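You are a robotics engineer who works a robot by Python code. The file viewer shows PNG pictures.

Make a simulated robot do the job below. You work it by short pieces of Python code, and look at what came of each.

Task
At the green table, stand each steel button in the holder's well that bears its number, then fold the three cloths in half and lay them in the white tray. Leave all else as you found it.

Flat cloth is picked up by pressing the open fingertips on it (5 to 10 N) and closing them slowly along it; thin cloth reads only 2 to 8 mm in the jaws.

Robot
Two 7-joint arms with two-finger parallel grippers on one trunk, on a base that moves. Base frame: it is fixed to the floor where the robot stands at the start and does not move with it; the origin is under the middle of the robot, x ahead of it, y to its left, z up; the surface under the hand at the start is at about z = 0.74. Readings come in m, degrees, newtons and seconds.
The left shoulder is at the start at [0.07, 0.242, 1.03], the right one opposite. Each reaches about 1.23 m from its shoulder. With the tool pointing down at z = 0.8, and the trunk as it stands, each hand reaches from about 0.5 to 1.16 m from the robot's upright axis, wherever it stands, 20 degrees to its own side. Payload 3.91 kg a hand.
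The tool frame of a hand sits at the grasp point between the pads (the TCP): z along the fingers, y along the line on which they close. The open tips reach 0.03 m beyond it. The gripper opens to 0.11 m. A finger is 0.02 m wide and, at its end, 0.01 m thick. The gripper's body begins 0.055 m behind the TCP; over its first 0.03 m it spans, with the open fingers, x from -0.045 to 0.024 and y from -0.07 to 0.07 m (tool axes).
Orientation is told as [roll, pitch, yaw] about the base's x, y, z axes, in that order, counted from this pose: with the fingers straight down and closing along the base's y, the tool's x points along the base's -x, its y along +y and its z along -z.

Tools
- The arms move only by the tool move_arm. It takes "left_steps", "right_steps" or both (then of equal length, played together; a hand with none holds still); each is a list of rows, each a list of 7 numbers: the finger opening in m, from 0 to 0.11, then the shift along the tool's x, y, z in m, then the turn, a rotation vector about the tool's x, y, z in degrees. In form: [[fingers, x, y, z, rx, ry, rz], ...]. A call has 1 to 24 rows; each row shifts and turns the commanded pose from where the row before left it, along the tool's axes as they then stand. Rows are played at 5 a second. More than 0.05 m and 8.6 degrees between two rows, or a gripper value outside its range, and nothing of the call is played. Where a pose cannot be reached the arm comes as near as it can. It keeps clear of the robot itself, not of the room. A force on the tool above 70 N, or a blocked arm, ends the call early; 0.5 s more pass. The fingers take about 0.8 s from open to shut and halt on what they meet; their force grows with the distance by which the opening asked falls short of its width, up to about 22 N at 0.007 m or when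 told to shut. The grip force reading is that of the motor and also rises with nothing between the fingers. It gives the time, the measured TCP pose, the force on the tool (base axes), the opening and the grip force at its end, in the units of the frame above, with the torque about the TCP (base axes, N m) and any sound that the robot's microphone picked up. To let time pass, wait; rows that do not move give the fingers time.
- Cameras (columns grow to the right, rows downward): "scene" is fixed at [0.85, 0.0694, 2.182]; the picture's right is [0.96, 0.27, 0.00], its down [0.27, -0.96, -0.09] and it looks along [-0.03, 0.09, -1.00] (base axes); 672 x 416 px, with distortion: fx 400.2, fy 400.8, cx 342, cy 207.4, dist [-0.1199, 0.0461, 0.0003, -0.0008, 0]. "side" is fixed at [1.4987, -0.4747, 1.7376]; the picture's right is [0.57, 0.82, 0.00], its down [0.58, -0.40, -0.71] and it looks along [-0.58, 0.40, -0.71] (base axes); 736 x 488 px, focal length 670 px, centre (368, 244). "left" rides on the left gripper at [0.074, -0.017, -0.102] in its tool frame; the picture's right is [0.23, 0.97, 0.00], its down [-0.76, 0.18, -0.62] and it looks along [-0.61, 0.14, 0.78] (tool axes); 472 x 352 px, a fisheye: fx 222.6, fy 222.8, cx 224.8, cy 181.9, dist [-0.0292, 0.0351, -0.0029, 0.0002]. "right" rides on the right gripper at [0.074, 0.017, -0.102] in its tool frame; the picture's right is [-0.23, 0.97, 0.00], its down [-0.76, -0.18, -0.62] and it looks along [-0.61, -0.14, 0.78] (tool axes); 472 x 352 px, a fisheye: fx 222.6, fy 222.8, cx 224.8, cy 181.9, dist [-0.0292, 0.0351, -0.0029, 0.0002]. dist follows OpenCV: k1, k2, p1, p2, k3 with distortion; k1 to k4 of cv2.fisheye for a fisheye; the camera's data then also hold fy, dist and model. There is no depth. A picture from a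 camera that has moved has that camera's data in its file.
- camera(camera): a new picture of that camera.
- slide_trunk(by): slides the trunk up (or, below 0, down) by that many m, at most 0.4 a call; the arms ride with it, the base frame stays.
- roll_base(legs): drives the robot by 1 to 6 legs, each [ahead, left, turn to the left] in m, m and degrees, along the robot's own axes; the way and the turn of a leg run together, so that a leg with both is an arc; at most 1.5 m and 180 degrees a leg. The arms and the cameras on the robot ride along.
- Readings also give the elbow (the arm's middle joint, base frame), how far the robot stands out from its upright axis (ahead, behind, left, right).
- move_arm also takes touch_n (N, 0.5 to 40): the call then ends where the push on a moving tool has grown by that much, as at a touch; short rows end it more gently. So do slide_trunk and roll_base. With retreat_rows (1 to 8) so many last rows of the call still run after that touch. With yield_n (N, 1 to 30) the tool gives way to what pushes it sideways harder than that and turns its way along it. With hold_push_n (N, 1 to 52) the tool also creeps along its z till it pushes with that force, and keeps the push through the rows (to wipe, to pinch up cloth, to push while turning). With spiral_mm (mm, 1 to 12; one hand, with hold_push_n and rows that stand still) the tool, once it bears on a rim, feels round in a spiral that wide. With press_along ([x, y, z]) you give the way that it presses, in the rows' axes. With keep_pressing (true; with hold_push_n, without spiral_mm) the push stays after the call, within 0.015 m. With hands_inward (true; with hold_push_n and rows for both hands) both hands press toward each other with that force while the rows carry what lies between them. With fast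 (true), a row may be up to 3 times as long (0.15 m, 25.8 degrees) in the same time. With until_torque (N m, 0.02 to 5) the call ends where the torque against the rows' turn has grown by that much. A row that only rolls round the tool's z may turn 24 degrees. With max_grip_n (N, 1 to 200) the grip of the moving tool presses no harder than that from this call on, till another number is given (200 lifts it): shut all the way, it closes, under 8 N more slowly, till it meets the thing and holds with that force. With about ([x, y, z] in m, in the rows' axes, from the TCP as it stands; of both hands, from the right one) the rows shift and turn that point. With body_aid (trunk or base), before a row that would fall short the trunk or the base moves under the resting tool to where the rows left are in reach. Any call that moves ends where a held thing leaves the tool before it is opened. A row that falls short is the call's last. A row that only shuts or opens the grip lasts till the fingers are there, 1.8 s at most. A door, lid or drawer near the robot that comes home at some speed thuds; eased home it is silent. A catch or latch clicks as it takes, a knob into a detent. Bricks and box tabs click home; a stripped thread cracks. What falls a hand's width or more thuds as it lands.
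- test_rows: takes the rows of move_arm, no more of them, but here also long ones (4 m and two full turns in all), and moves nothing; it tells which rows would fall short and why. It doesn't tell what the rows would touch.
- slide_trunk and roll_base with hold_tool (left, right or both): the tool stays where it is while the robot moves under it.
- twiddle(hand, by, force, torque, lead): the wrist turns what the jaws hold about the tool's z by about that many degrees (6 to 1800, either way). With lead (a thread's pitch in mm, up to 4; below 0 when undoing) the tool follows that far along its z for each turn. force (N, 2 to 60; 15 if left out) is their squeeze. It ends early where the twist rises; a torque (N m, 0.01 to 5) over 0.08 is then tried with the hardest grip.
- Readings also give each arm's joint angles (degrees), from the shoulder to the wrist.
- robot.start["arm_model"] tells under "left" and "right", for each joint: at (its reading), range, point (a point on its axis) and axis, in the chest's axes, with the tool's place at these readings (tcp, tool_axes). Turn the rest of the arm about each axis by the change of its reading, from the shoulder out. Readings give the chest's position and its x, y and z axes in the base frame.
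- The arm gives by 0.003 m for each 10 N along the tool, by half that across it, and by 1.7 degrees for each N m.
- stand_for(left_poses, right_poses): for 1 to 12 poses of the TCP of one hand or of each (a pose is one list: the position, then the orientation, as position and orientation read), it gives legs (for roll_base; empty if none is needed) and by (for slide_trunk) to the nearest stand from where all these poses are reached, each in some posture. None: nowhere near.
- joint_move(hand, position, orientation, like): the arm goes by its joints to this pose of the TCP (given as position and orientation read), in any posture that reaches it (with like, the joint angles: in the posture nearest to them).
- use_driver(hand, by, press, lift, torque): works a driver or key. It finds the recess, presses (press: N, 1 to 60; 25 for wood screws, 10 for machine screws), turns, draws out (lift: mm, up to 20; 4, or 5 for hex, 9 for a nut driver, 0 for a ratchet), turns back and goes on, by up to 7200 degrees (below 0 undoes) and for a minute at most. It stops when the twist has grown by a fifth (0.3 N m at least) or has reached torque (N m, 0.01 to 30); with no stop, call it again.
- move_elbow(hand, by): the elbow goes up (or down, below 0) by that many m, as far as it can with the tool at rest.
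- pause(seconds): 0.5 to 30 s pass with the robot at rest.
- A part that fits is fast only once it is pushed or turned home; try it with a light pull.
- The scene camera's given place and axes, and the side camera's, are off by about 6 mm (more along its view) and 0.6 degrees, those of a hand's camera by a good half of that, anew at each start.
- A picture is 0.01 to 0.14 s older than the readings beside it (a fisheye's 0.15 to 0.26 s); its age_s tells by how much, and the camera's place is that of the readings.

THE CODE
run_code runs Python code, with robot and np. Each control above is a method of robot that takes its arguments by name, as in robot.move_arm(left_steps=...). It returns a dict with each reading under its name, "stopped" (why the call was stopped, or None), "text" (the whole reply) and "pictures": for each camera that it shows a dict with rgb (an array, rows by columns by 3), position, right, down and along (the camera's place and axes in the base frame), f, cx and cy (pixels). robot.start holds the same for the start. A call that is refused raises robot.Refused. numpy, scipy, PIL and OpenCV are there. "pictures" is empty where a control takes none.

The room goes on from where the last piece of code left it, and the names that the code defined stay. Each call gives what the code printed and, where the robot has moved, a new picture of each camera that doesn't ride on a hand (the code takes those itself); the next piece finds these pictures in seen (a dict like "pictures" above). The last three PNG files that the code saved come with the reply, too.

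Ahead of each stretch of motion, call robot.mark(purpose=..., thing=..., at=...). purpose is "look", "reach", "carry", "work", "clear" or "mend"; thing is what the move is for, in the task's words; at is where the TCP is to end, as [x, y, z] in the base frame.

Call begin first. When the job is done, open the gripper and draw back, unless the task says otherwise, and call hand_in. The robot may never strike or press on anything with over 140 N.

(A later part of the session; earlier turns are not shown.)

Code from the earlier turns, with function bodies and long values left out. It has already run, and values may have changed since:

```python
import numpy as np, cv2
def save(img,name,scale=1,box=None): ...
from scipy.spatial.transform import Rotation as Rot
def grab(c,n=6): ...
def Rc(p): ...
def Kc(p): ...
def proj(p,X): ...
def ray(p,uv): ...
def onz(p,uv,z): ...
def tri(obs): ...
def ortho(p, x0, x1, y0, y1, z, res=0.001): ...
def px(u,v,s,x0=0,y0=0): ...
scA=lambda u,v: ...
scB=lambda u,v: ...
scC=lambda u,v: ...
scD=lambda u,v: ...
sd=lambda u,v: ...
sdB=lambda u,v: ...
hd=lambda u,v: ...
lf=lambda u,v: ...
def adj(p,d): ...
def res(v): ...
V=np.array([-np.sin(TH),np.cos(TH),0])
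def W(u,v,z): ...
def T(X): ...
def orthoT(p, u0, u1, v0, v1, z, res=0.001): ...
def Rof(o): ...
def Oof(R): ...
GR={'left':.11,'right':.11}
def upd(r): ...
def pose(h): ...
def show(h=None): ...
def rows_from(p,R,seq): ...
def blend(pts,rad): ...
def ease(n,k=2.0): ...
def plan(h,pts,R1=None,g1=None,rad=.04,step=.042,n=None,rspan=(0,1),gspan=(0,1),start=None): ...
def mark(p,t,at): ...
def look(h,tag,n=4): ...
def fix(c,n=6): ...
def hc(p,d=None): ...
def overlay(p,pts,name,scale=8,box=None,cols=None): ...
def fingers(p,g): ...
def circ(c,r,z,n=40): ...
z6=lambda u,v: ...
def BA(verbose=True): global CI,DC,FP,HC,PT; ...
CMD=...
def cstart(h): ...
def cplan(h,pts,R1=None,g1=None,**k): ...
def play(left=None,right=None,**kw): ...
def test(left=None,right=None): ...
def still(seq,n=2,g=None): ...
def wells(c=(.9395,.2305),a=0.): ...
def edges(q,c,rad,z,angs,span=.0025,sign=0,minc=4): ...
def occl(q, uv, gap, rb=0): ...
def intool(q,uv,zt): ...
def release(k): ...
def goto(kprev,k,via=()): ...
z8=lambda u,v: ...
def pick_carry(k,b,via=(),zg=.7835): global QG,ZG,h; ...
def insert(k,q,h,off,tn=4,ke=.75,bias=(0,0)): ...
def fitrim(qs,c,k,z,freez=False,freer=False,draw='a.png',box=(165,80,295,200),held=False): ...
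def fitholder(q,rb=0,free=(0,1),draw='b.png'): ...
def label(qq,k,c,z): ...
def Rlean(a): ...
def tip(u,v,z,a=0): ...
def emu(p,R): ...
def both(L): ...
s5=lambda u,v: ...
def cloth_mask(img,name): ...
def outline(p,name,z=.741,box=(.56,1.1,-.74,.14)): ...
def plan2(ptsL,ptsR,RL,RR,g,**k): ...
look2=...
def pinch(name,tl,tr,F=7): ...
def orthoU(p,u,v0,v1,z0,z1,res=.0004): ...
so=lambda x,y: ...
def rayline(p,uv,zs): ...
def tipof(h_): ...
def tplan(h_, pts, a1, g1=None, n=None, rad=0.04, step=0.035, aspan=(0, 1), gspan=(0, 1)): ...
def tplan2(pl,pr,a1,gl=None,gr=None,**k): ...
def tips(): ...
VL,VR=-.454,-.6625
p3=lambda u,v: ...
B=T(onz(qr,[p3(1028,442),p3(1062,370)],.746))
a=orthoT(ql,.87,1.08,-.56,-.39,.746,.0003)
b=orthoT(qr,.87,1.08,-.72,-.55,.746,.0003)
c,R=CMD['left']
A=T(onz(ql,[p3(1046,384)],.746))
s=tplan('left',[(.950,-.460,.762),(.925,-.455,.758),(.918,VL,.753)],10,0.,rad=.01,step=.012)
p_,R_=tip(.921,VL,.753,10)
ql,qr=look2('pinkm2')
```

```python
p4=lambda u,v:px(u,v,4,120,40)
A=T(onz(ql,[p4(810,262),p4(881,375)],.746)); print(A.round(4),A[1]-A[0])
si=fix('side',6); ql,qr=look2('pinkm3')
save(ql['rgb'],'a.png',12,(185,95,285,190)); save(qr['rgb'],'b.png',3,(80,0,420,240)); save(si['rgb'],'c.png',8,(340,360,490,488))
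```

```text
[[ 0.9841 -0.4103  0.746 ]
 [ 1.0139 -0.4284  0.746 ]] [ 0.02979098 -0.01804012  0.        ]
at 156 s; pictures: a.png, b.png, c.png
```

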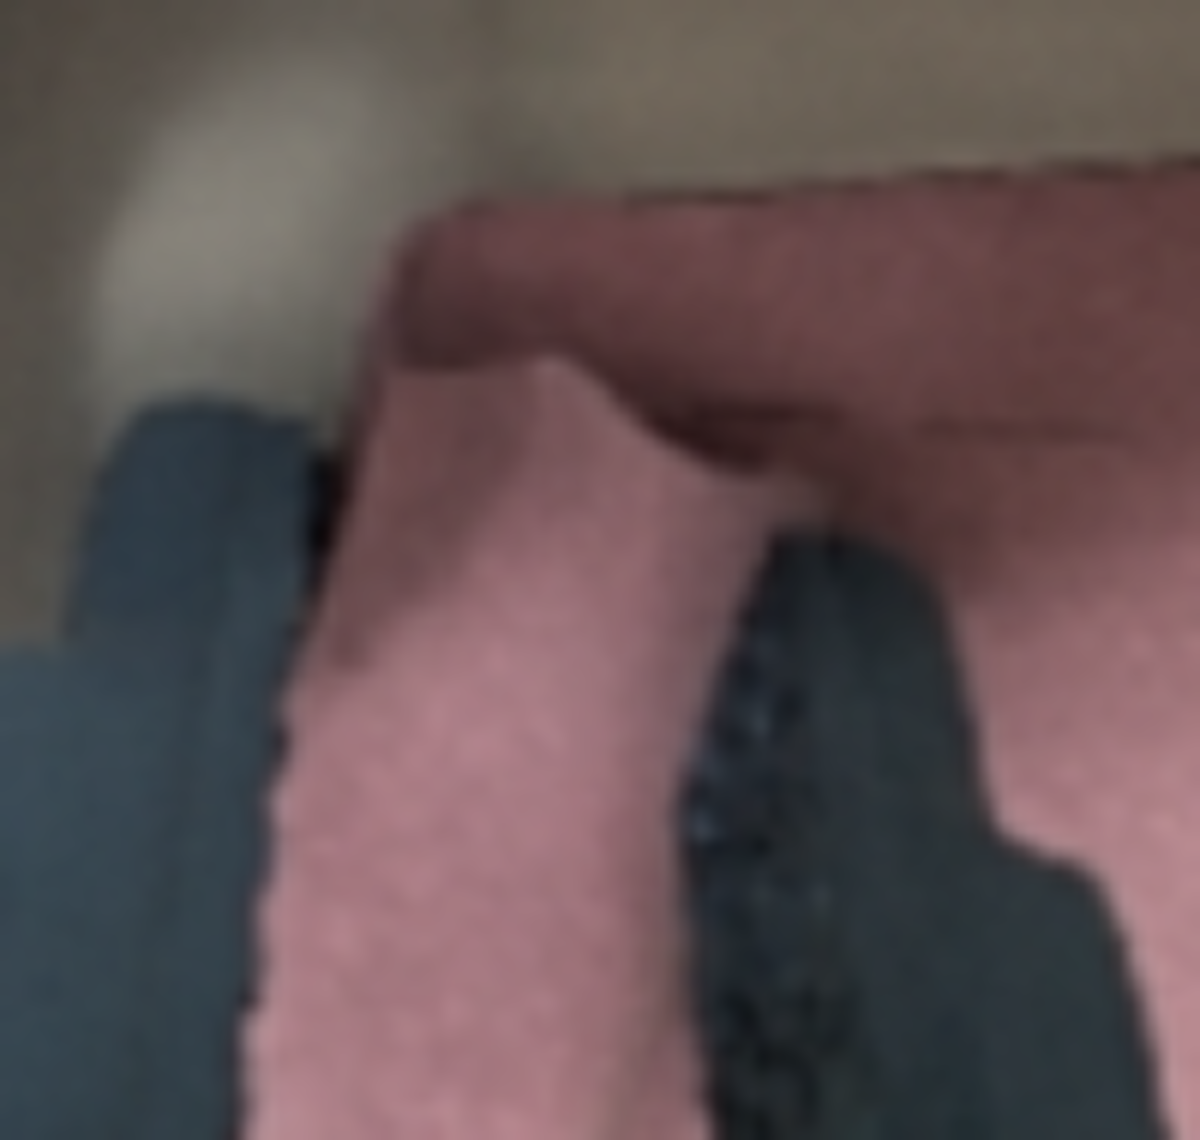

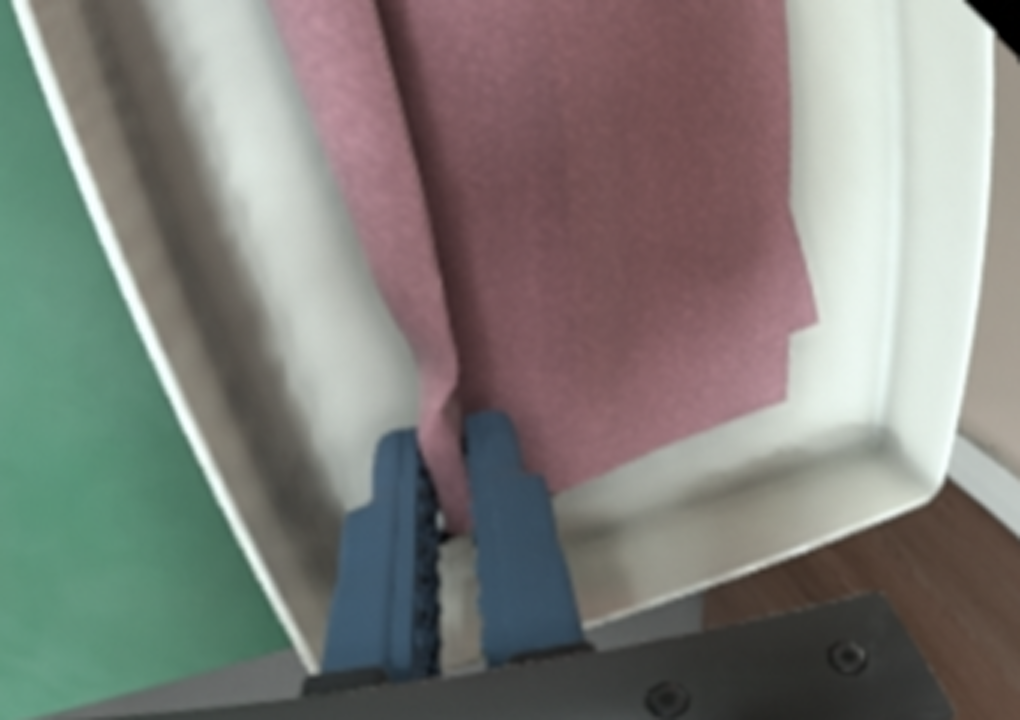

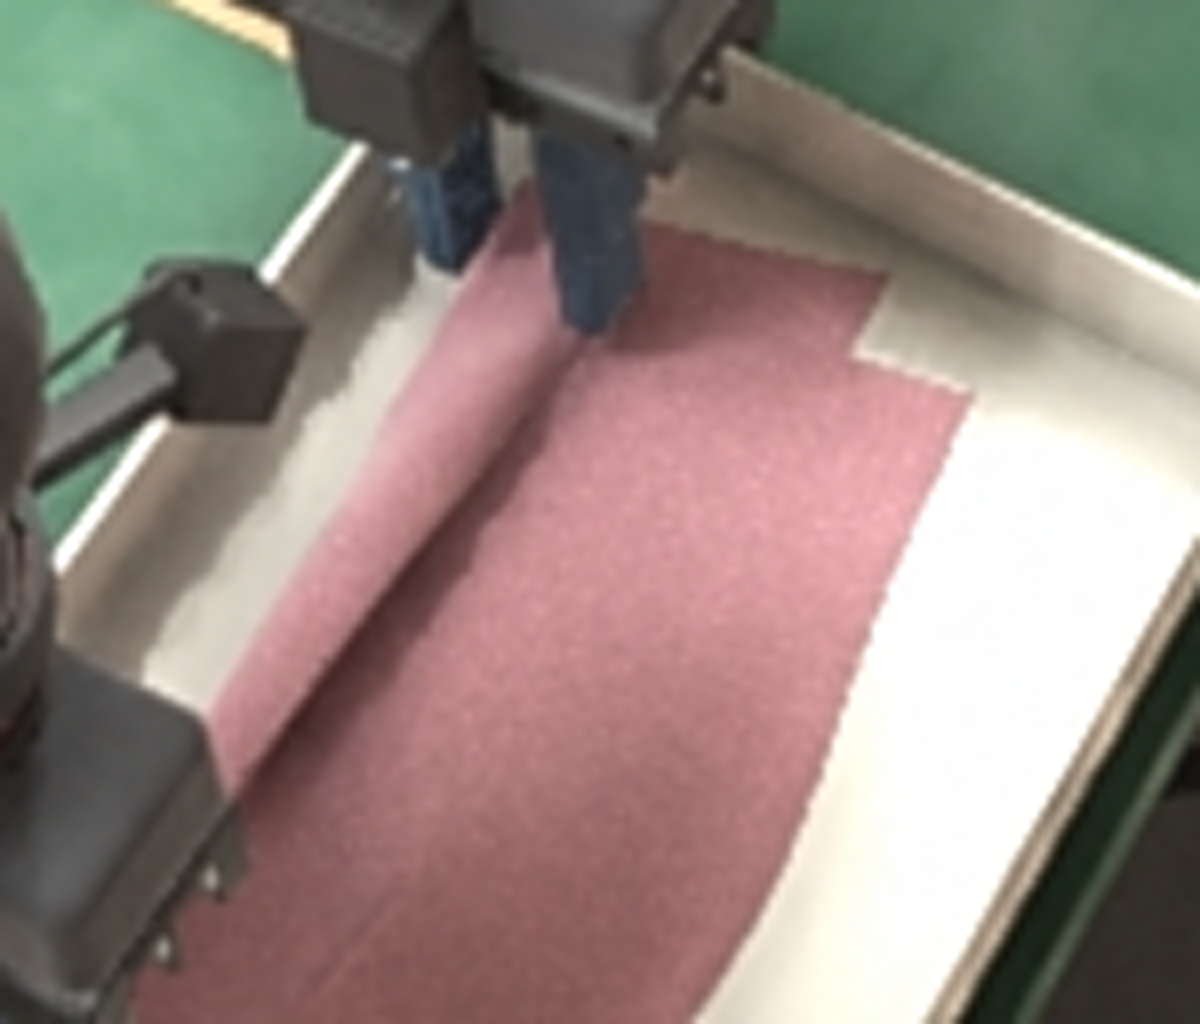

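```python
s=tplan('left',[(.920,VL,.785)],10,.024,step=.012)
play(still(s,3),None); show('left'); tips()
si=fix('side',6); ql,qr=look2('pinkm4')
save(ql['rgb'],'a.png',5,(140,50,380,230)); save(si['rgb'],'c.png',8,(340,360,490,488))
B=T(onz(qr,[px(787,398,3,80,0),px(818,322,3,80,0)],.746)); print(B.round(4))
```

```text
left T [ 0.9153 -0.4537  0.8115] o [10.1, 0.1, -67.4] gap 0.0239 gf 0.1 F [-0.1, 0.4, -0.6] tq [-0.05, -0.03, -0.01] el [0.649, 0.295, 0.985]
  t 157.2 stopped None
left tip [ 0.9206 -0.4536  0.782 ]
right tip [ 0.9283 -0.6629  0.7511]
[[ 1.0274 -0.6759  0.746 ]
 [ 1.0378 -0.6544  0.746 ]]
at 157 s; pictures: scene, side, a.png, c.png
```

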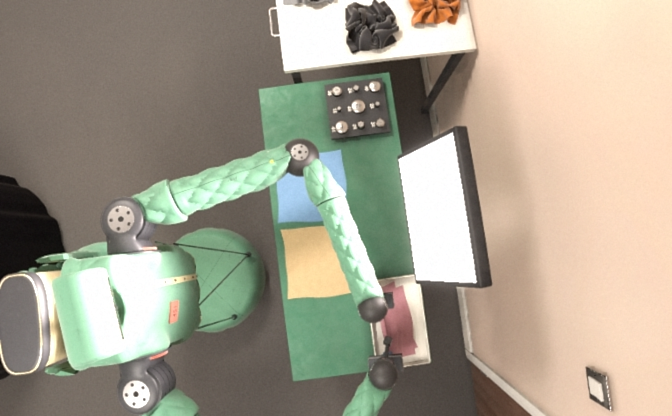

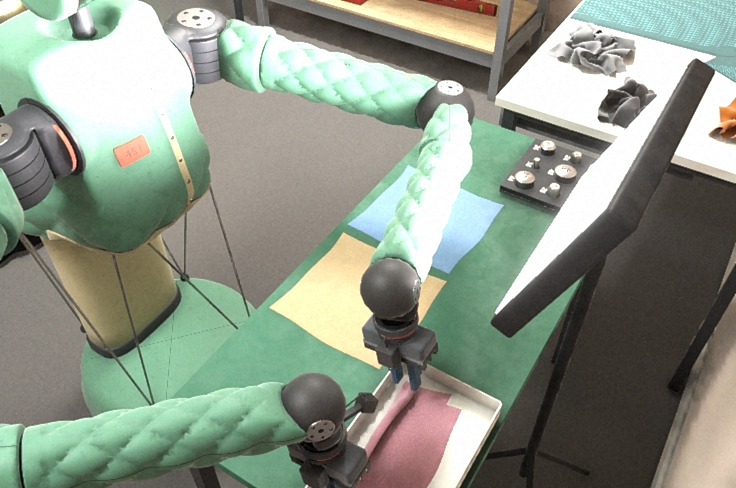

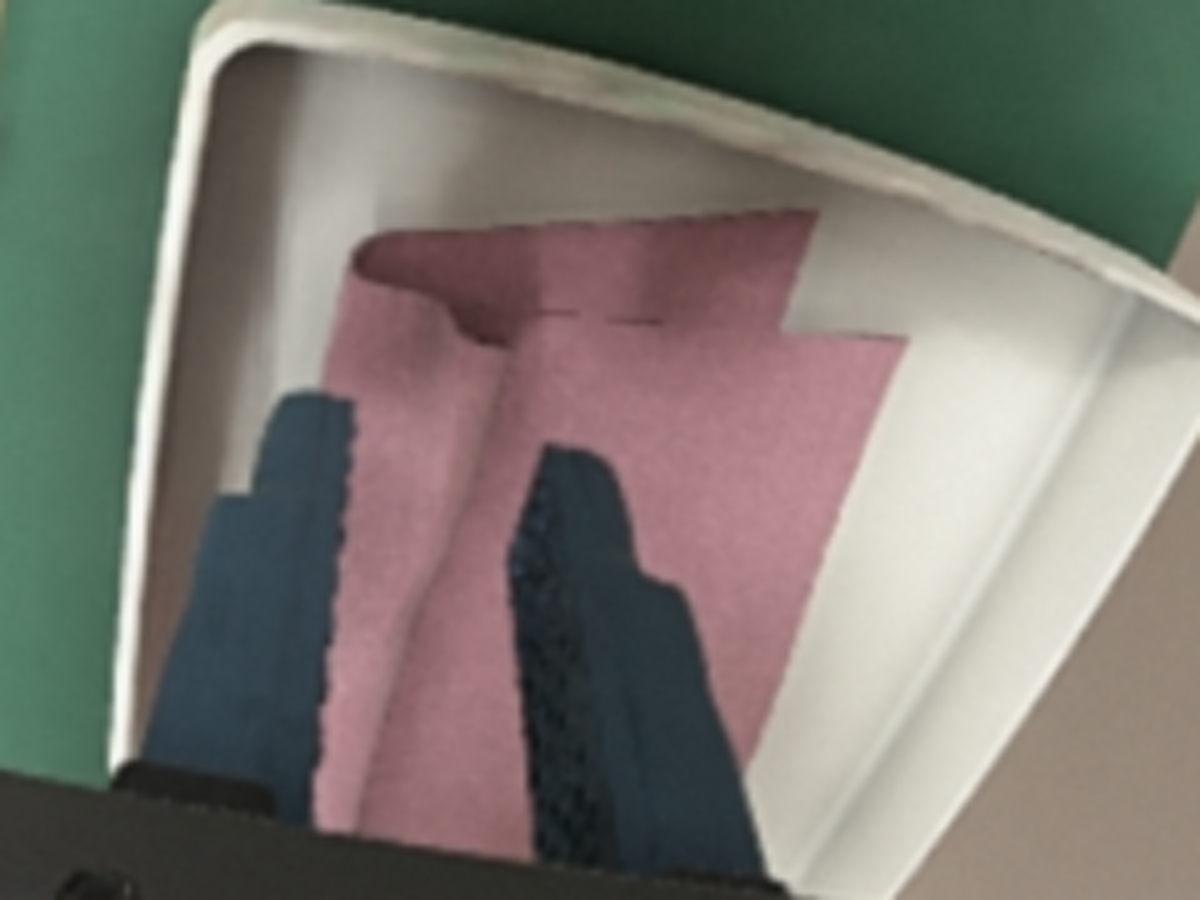

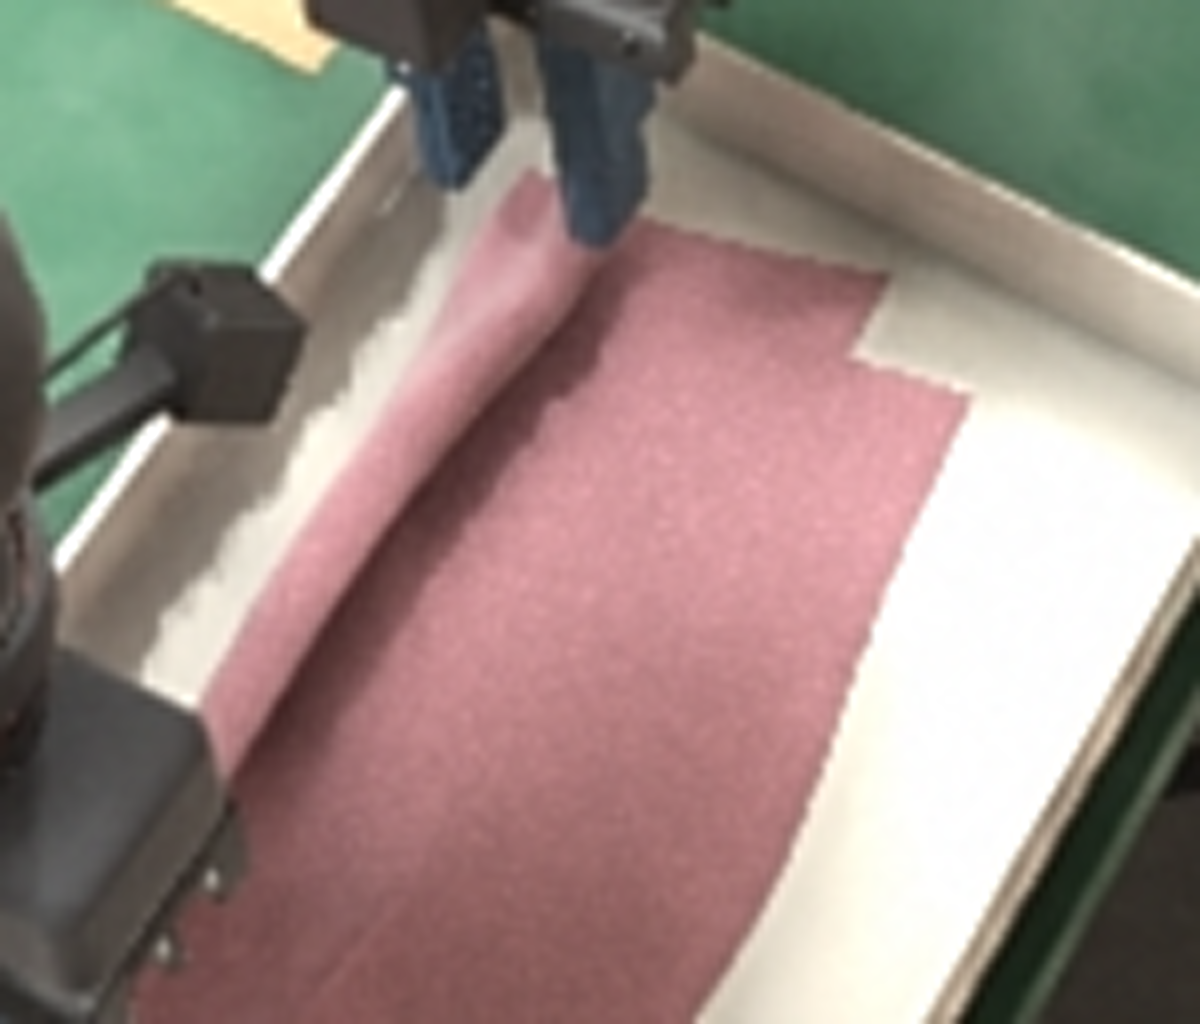

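```python
def Ryl(yaw,lean): return Rot.from_rotvec(-np.radians(lean)*V).as_matrix()@Rof([0,0,22.6+yaw])
def gplan(h_,pts,R1,g1=None,**k):
    p_,R_=CMD[h_]
    s=plan(h_,[W(*x) for x in pts],R1,g1,start=(p_+.03*R_[:,2],R_,GR[h_]),**k)
    return [(p_-.03*R_[:,2],R_,g_) for p_,R_,g_ in s]
mark('mend','pink cloth',W(1.006,-.460,.776))
s=gplan('left',[(.955,-.457,.786),(.985,-.459,.778),(1.010,-.460,.760)],Ryl(3,8),.04,rad=.02,rspan=(0,.9),gspan=(.2,.7))
print(len(s),test(s)); play(still(s,3),None); show('left'); tips()
ql,qr=look2('pinkc'); si=fix('side',4)
save(ql['rgb'],'a.png',3); save(orthoT(ql,.87,1.08,-.58,-.39,.745,.0003),'b.png')
```

```text
15 every row is in reach
left T [ 1.0059 -0.4602  0.787 ] o [-0.4, -8.1, 25.6] gap 0.0404 gf 0.0 F [-0.7, 0.0, 0.0] tq [-0.01, -0.09, -0.01] el [0.672, 0.25, 0.936]
  t 160.9 stopped None
left tip [ 1.0101 -0.4602  0.7573]
right tip [ 0.9283 -0.6629  0.7511]
at 161 s; pictures: scene, side, a.png, b.png
```

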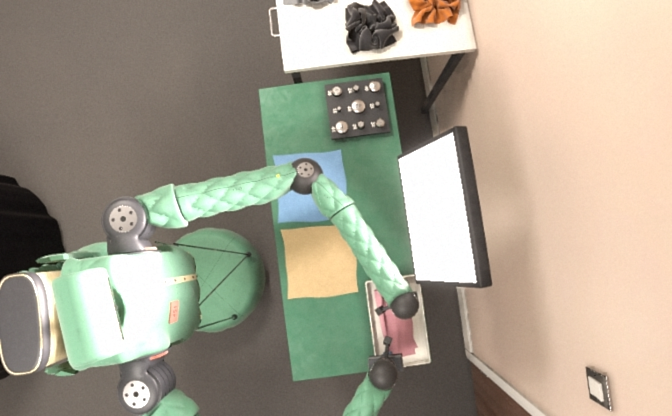

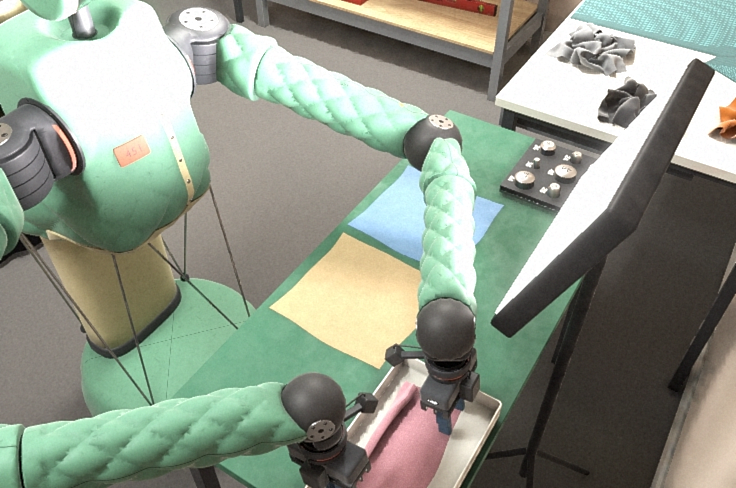

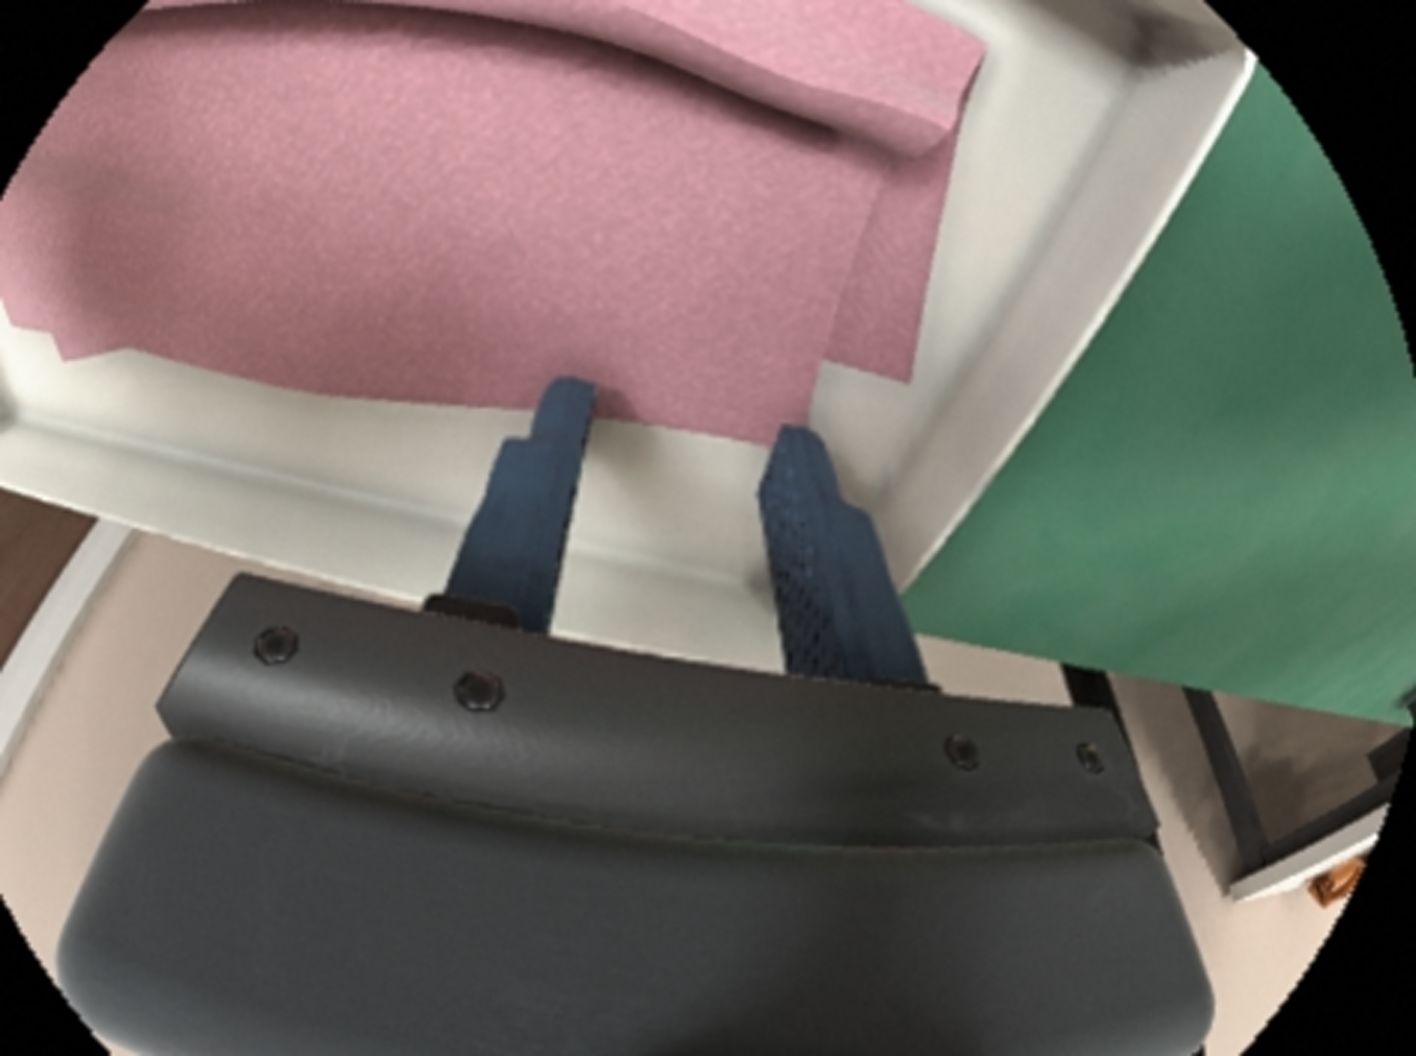

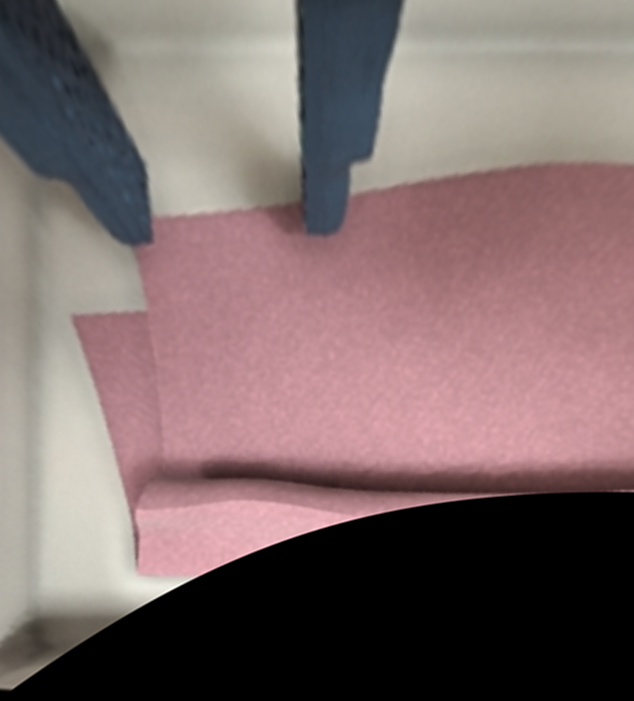

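```python
s=gplan('left',[(1.008,-.463,.7505)],Ryl(3,8),.04,n=2); play(s,None); tips()
gs=[.04]*3+[.033,.026,.019,.013,0.,0.]
r=play([CMD['left']+(g,) for g in gs],None,hold_push_n=6); show('left'); tips()
ql,qr=look2('pinkc2'); save(ql['rgb'],'a.png',5,(130,20,350,220))
```

```text
left tip [ 1.0083 -0.4636  0.7481]
right tip [ 0.9283 -0.6629  0.7511]
left T [ 1.0052 -0.4632  0.7766] o [-0.7, -8.1, 25.5] gap 0.0043 gf 5.3 F [-0.4, -0.9, 4.6] tq [-0.08, 0.0, 0.0] el [0.672, 0.247, 0.927]
  t 169.7 stopped None
left tip [ 1.0094 -0.4633  0.7469]
right tip [ 0.9283 -0.6628  0.7512]
at 170 s; pictures: scene, side, a.png
```

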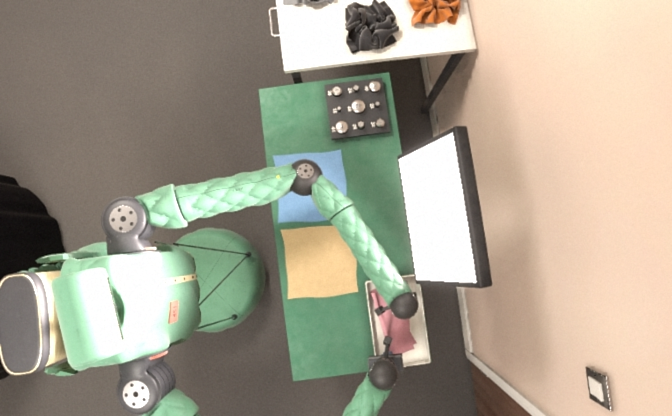

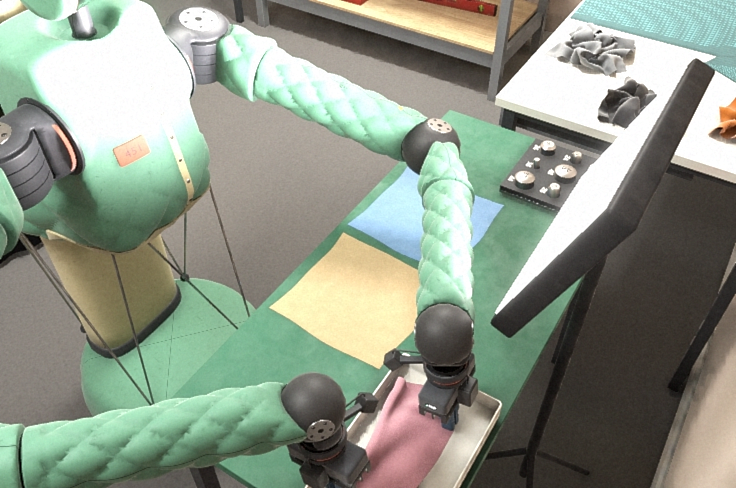

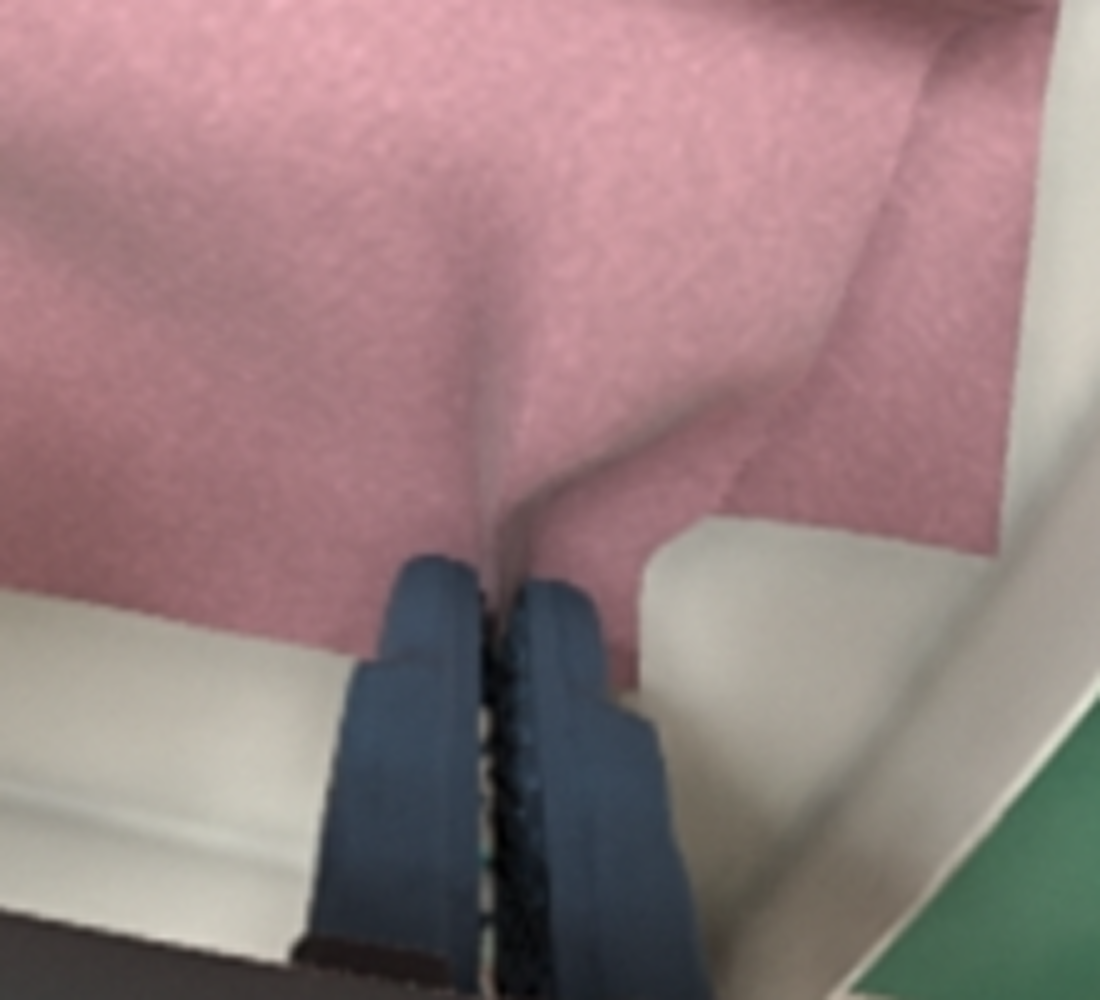

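```python
si=fix('side',6); sc=fix('scene',6)
save(si['rgb'],'a.png',8,(340,360,490,488)); save(orthoT(ql,.87,1.08,-.72,-.39,.745,.0003),'b.png'); save(qr['rgb'],'c.png',3,(60,0,420,240))
print(T(onz(ql,[px(998,555,5,130,20),px(638,690,5,130,20)],.746)).round(4))
```

```text
[[ 0.9741 -0.4017  0.746 ]
 [ 1.0135 -0.4395  0.746 ]]
at 170 s; pictures: a.png, b.png, c.png
```

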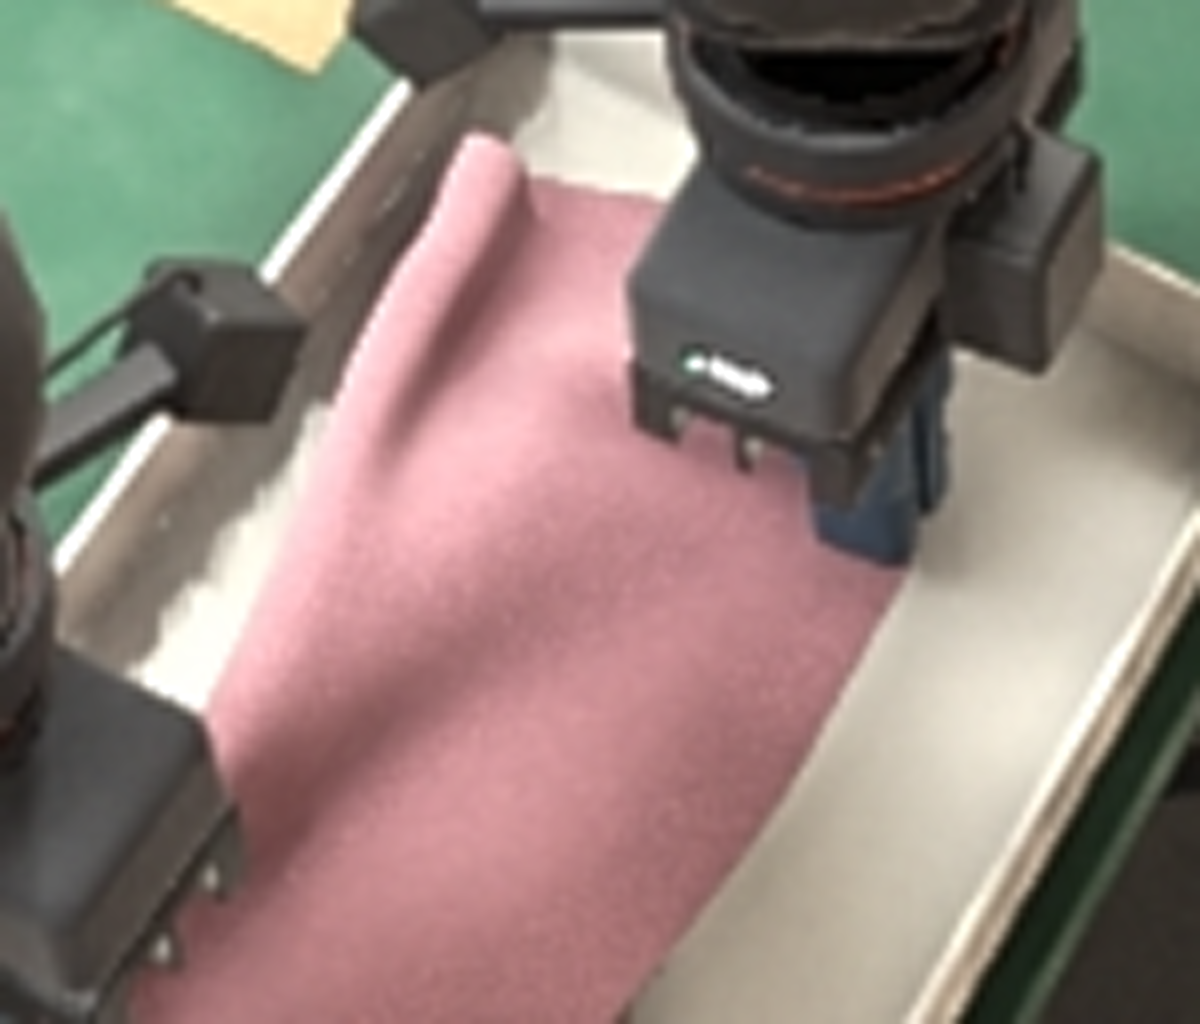

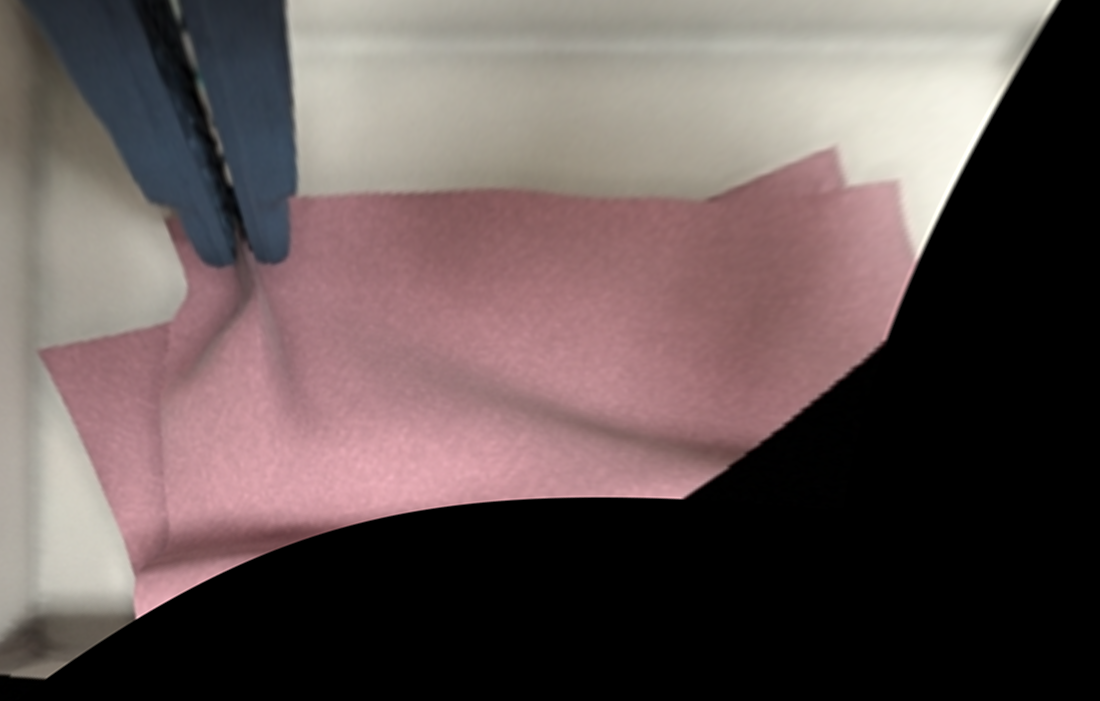

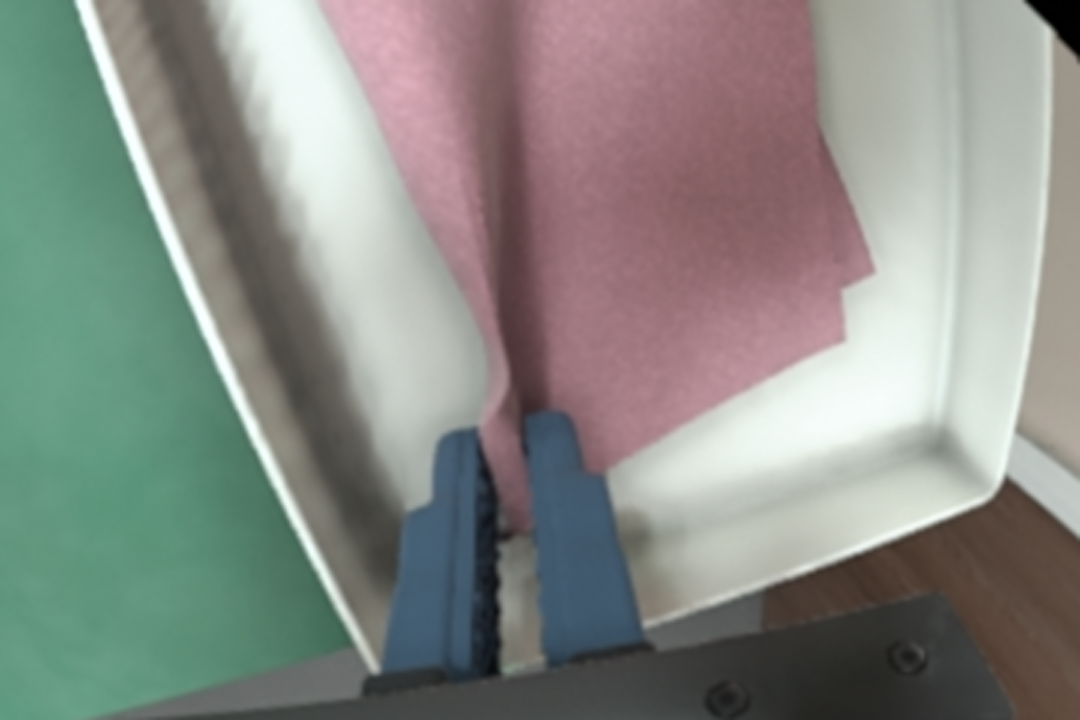

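```python
mark('mend','pink cloth',W(1.0,-.668,.776))
c,R=CMD['right']; play(None,[(c,R,.028)]); show('right')
s=gplan('right',[(.926,VR,.787),(.975,-.666,.785),(1.0,-.668,.765)],Ryl(-90+12,0),.034,rad=.02,step=.022,rspan=(.2,.9),gspan=(.4,.8))
print(len(s),test(None,s)); play(None,still(s,3)); show(); tips()
ql,qr=look2('pinkc3')
save(qr['rgb'],'a.png',3); save(orthoT(qr,.87,1.08,-.72,-.56,.745,.0002),'b.png'); save(orthoT(ql,.87,1.08,-.72,-.39,.745,.0003),'c.png')
```

```text
right T [ 0.923  -0.6624  0.7808] o [10.2, -0.5, -67.4] gap 0.0281 gf 0.1 F [-0.3, 0.0, -0.3] tq [0.0, -0.06, -0.01] el [0.882, -0.732, 1.033]
  t 170.3 stopped None
7 every row is in reach
left T [ 1.0054 -0.4629  0.7766] o [-0.7, -8.1, 25.5] gap 0.0043 gf 5.0 F [-0.4, -0.3, 4.9] tq [-0.05, -0.02, 0.0] el [0.672, 0.248, 0.928]
right T [ 0.9994 -0.6682  0.7933] o [0.3, -0.4, -55.4] gap 0.0341 gf 0.0 F [-0.3, 0.0, -0.6] tq [0.0, -0.06, 0.01] el [0.914, -0.664, 1.035]
  t 172.5 stopped None
left tip [ 1.0096 -0.4631  0.7469]
right tip [ 0.9996 -0.6683  0.7633]
at 173 s; pictures: scene, side, a.png, b.png, c.png
```

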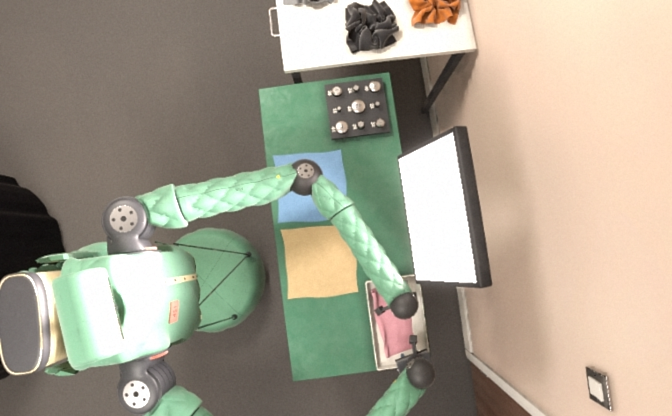

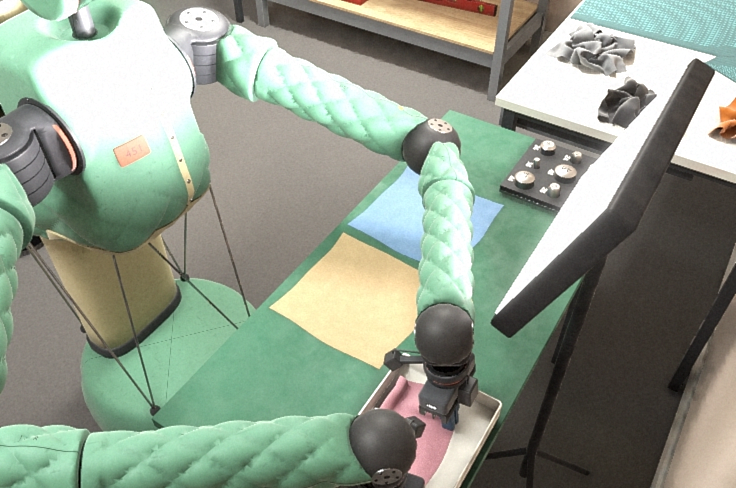

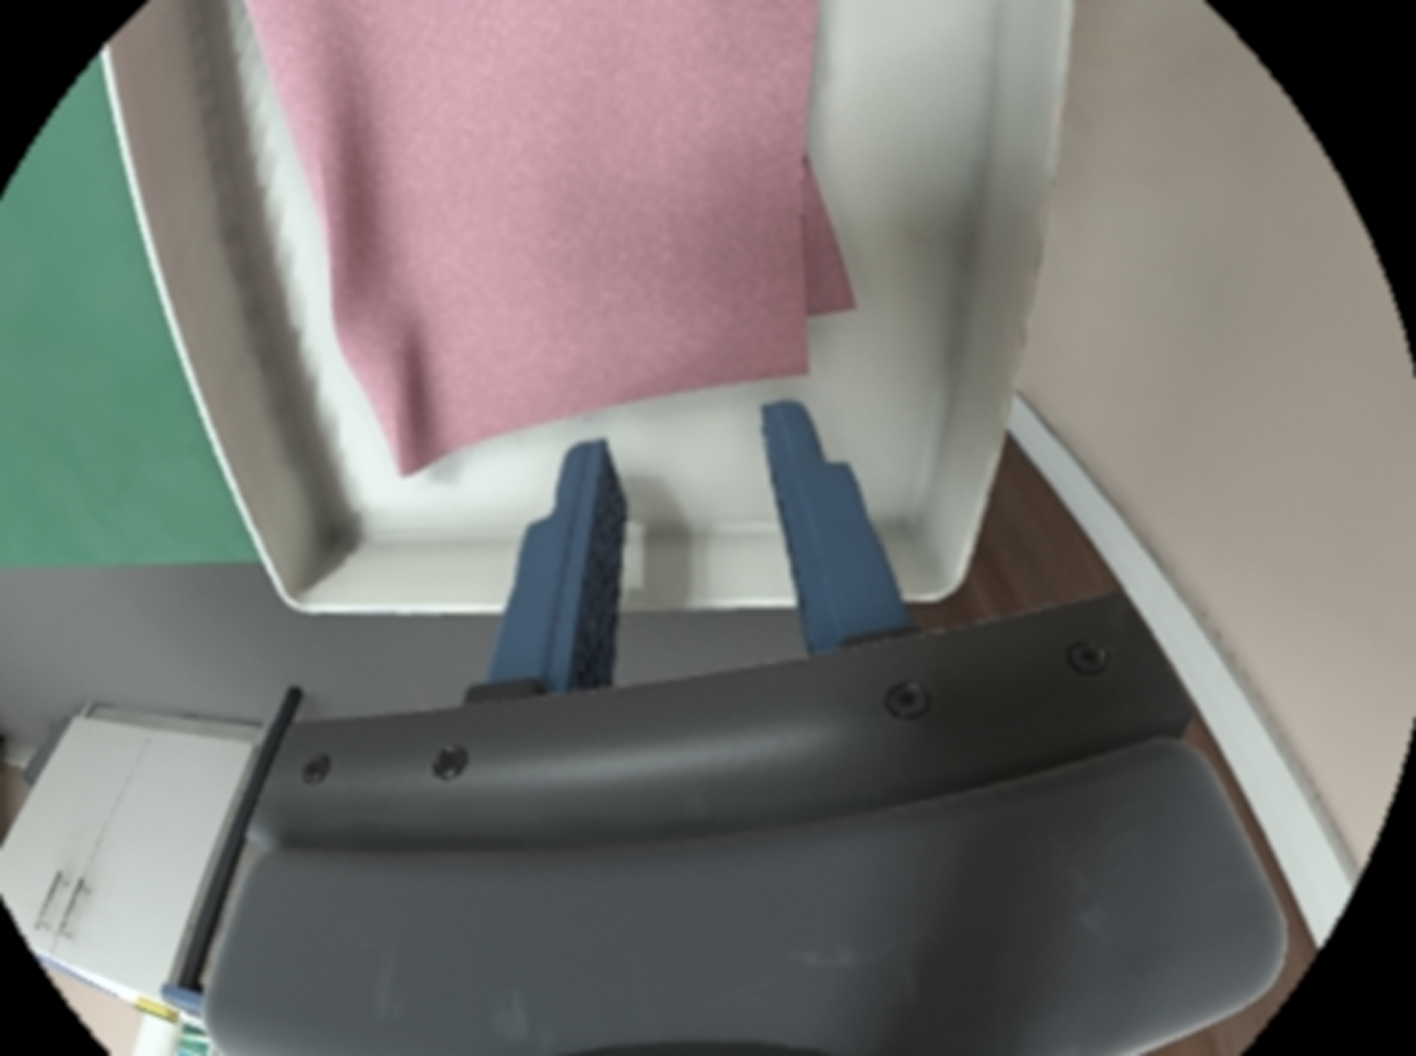

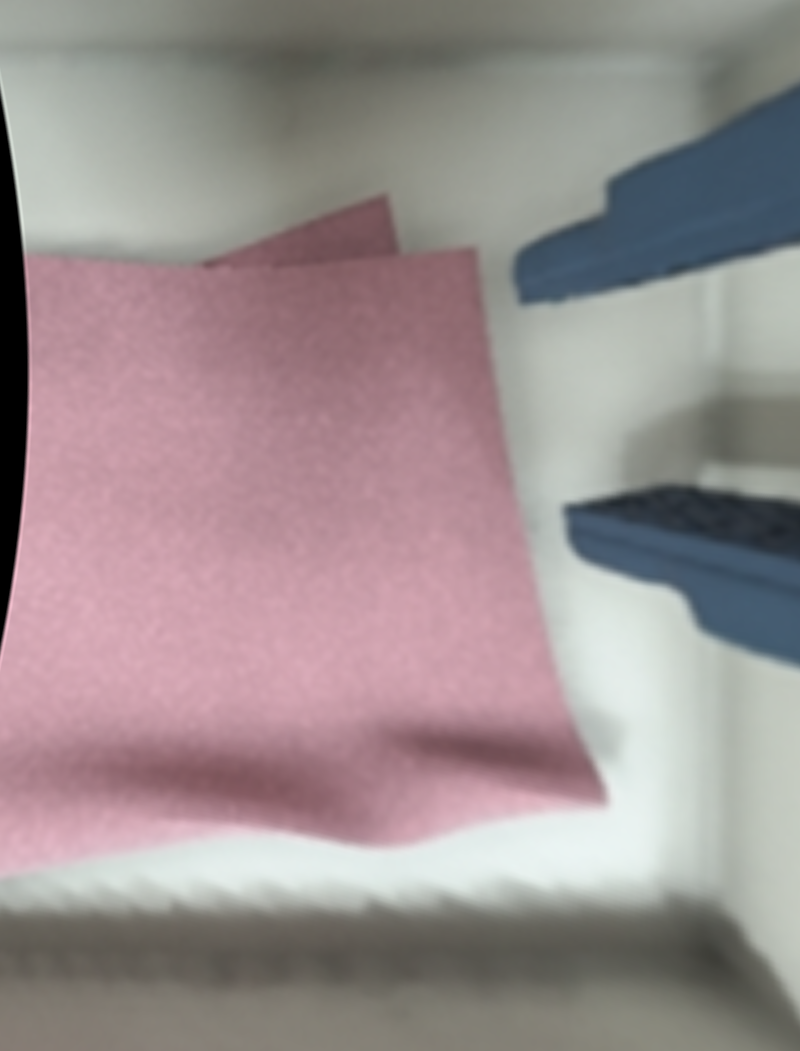

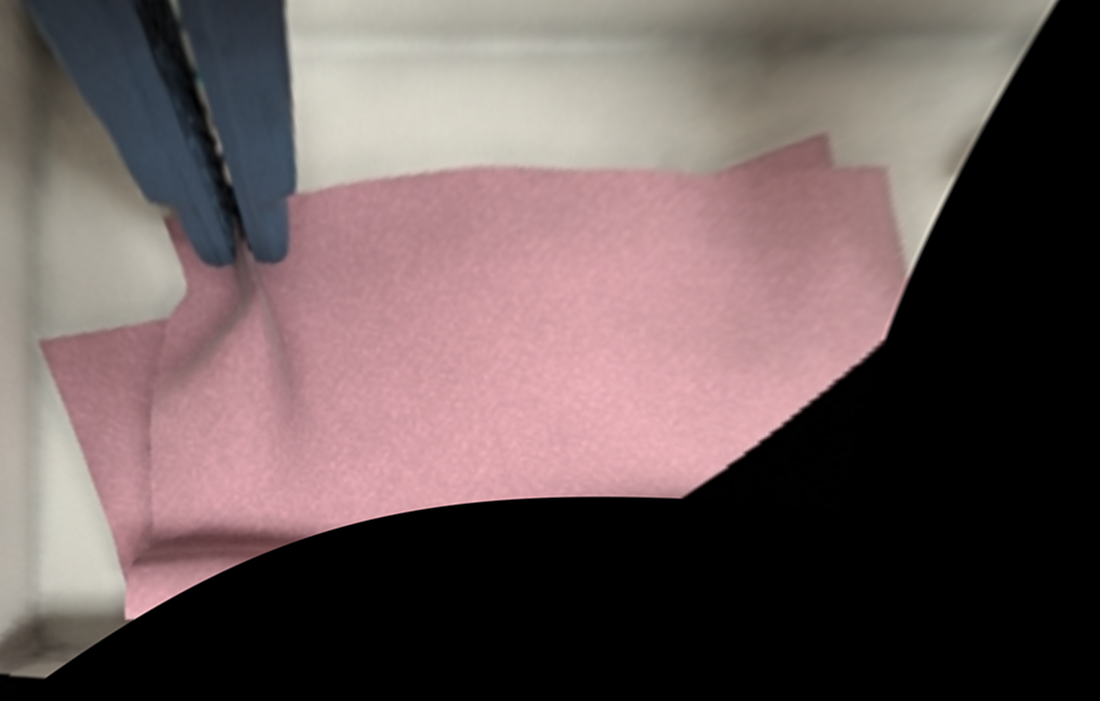

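```python
s=gplan('right',[(1.0030,-.6596,.750)],Ryl(-90+14,0),.034,n=3); play(None,s); tips()
gs=[.034]*3+[.027,.020,.013]
r=play(None,[CMD['right']+(g,) for g in gs],hold_push_n=6); show('right')
r=play(None,[CMD['right']+(0.,)]*2); show('right'); tips()
ql,qr=look2('pinkc4'); save(qr['rgb'],'a.png',6,(140,40,340,200)); save(orthoT(ql,.87,1.08,-.72,-.39,.745,.0003),'c.png')
```

```text
left tip [ 1.0098 -0.463   0.7469]
right tip [ 1.0033 -0.6596  0.7481]
right T [ 1.0035 -0.6601  0.7763] o [0.0, -0.4, -53.6] gap 0.0111 gf 0.7 F [-1.2, -0.8, 6.2] tq [0.0, 0.06, 0.02] el [0.917, -0.654, 1.031]
  t 175.4 stopped None
right T [ 1.0029 -0.6597  0.7763] o [0.0, -0.2, -53.6] gap 0.0027 gf 5.8 F [0.1, -0.5, 5.6] tq [0.04, 0.02, 0.01] el [0.917, -0.654, 1.031]
  t 180.8 stopped None
left tip [ 1.0098 -0.4628  0.7469]
right tip [ 1.0029 -0.6598  0.7463]
at 181 s; pictures: scene, side, a.png, c.png
```

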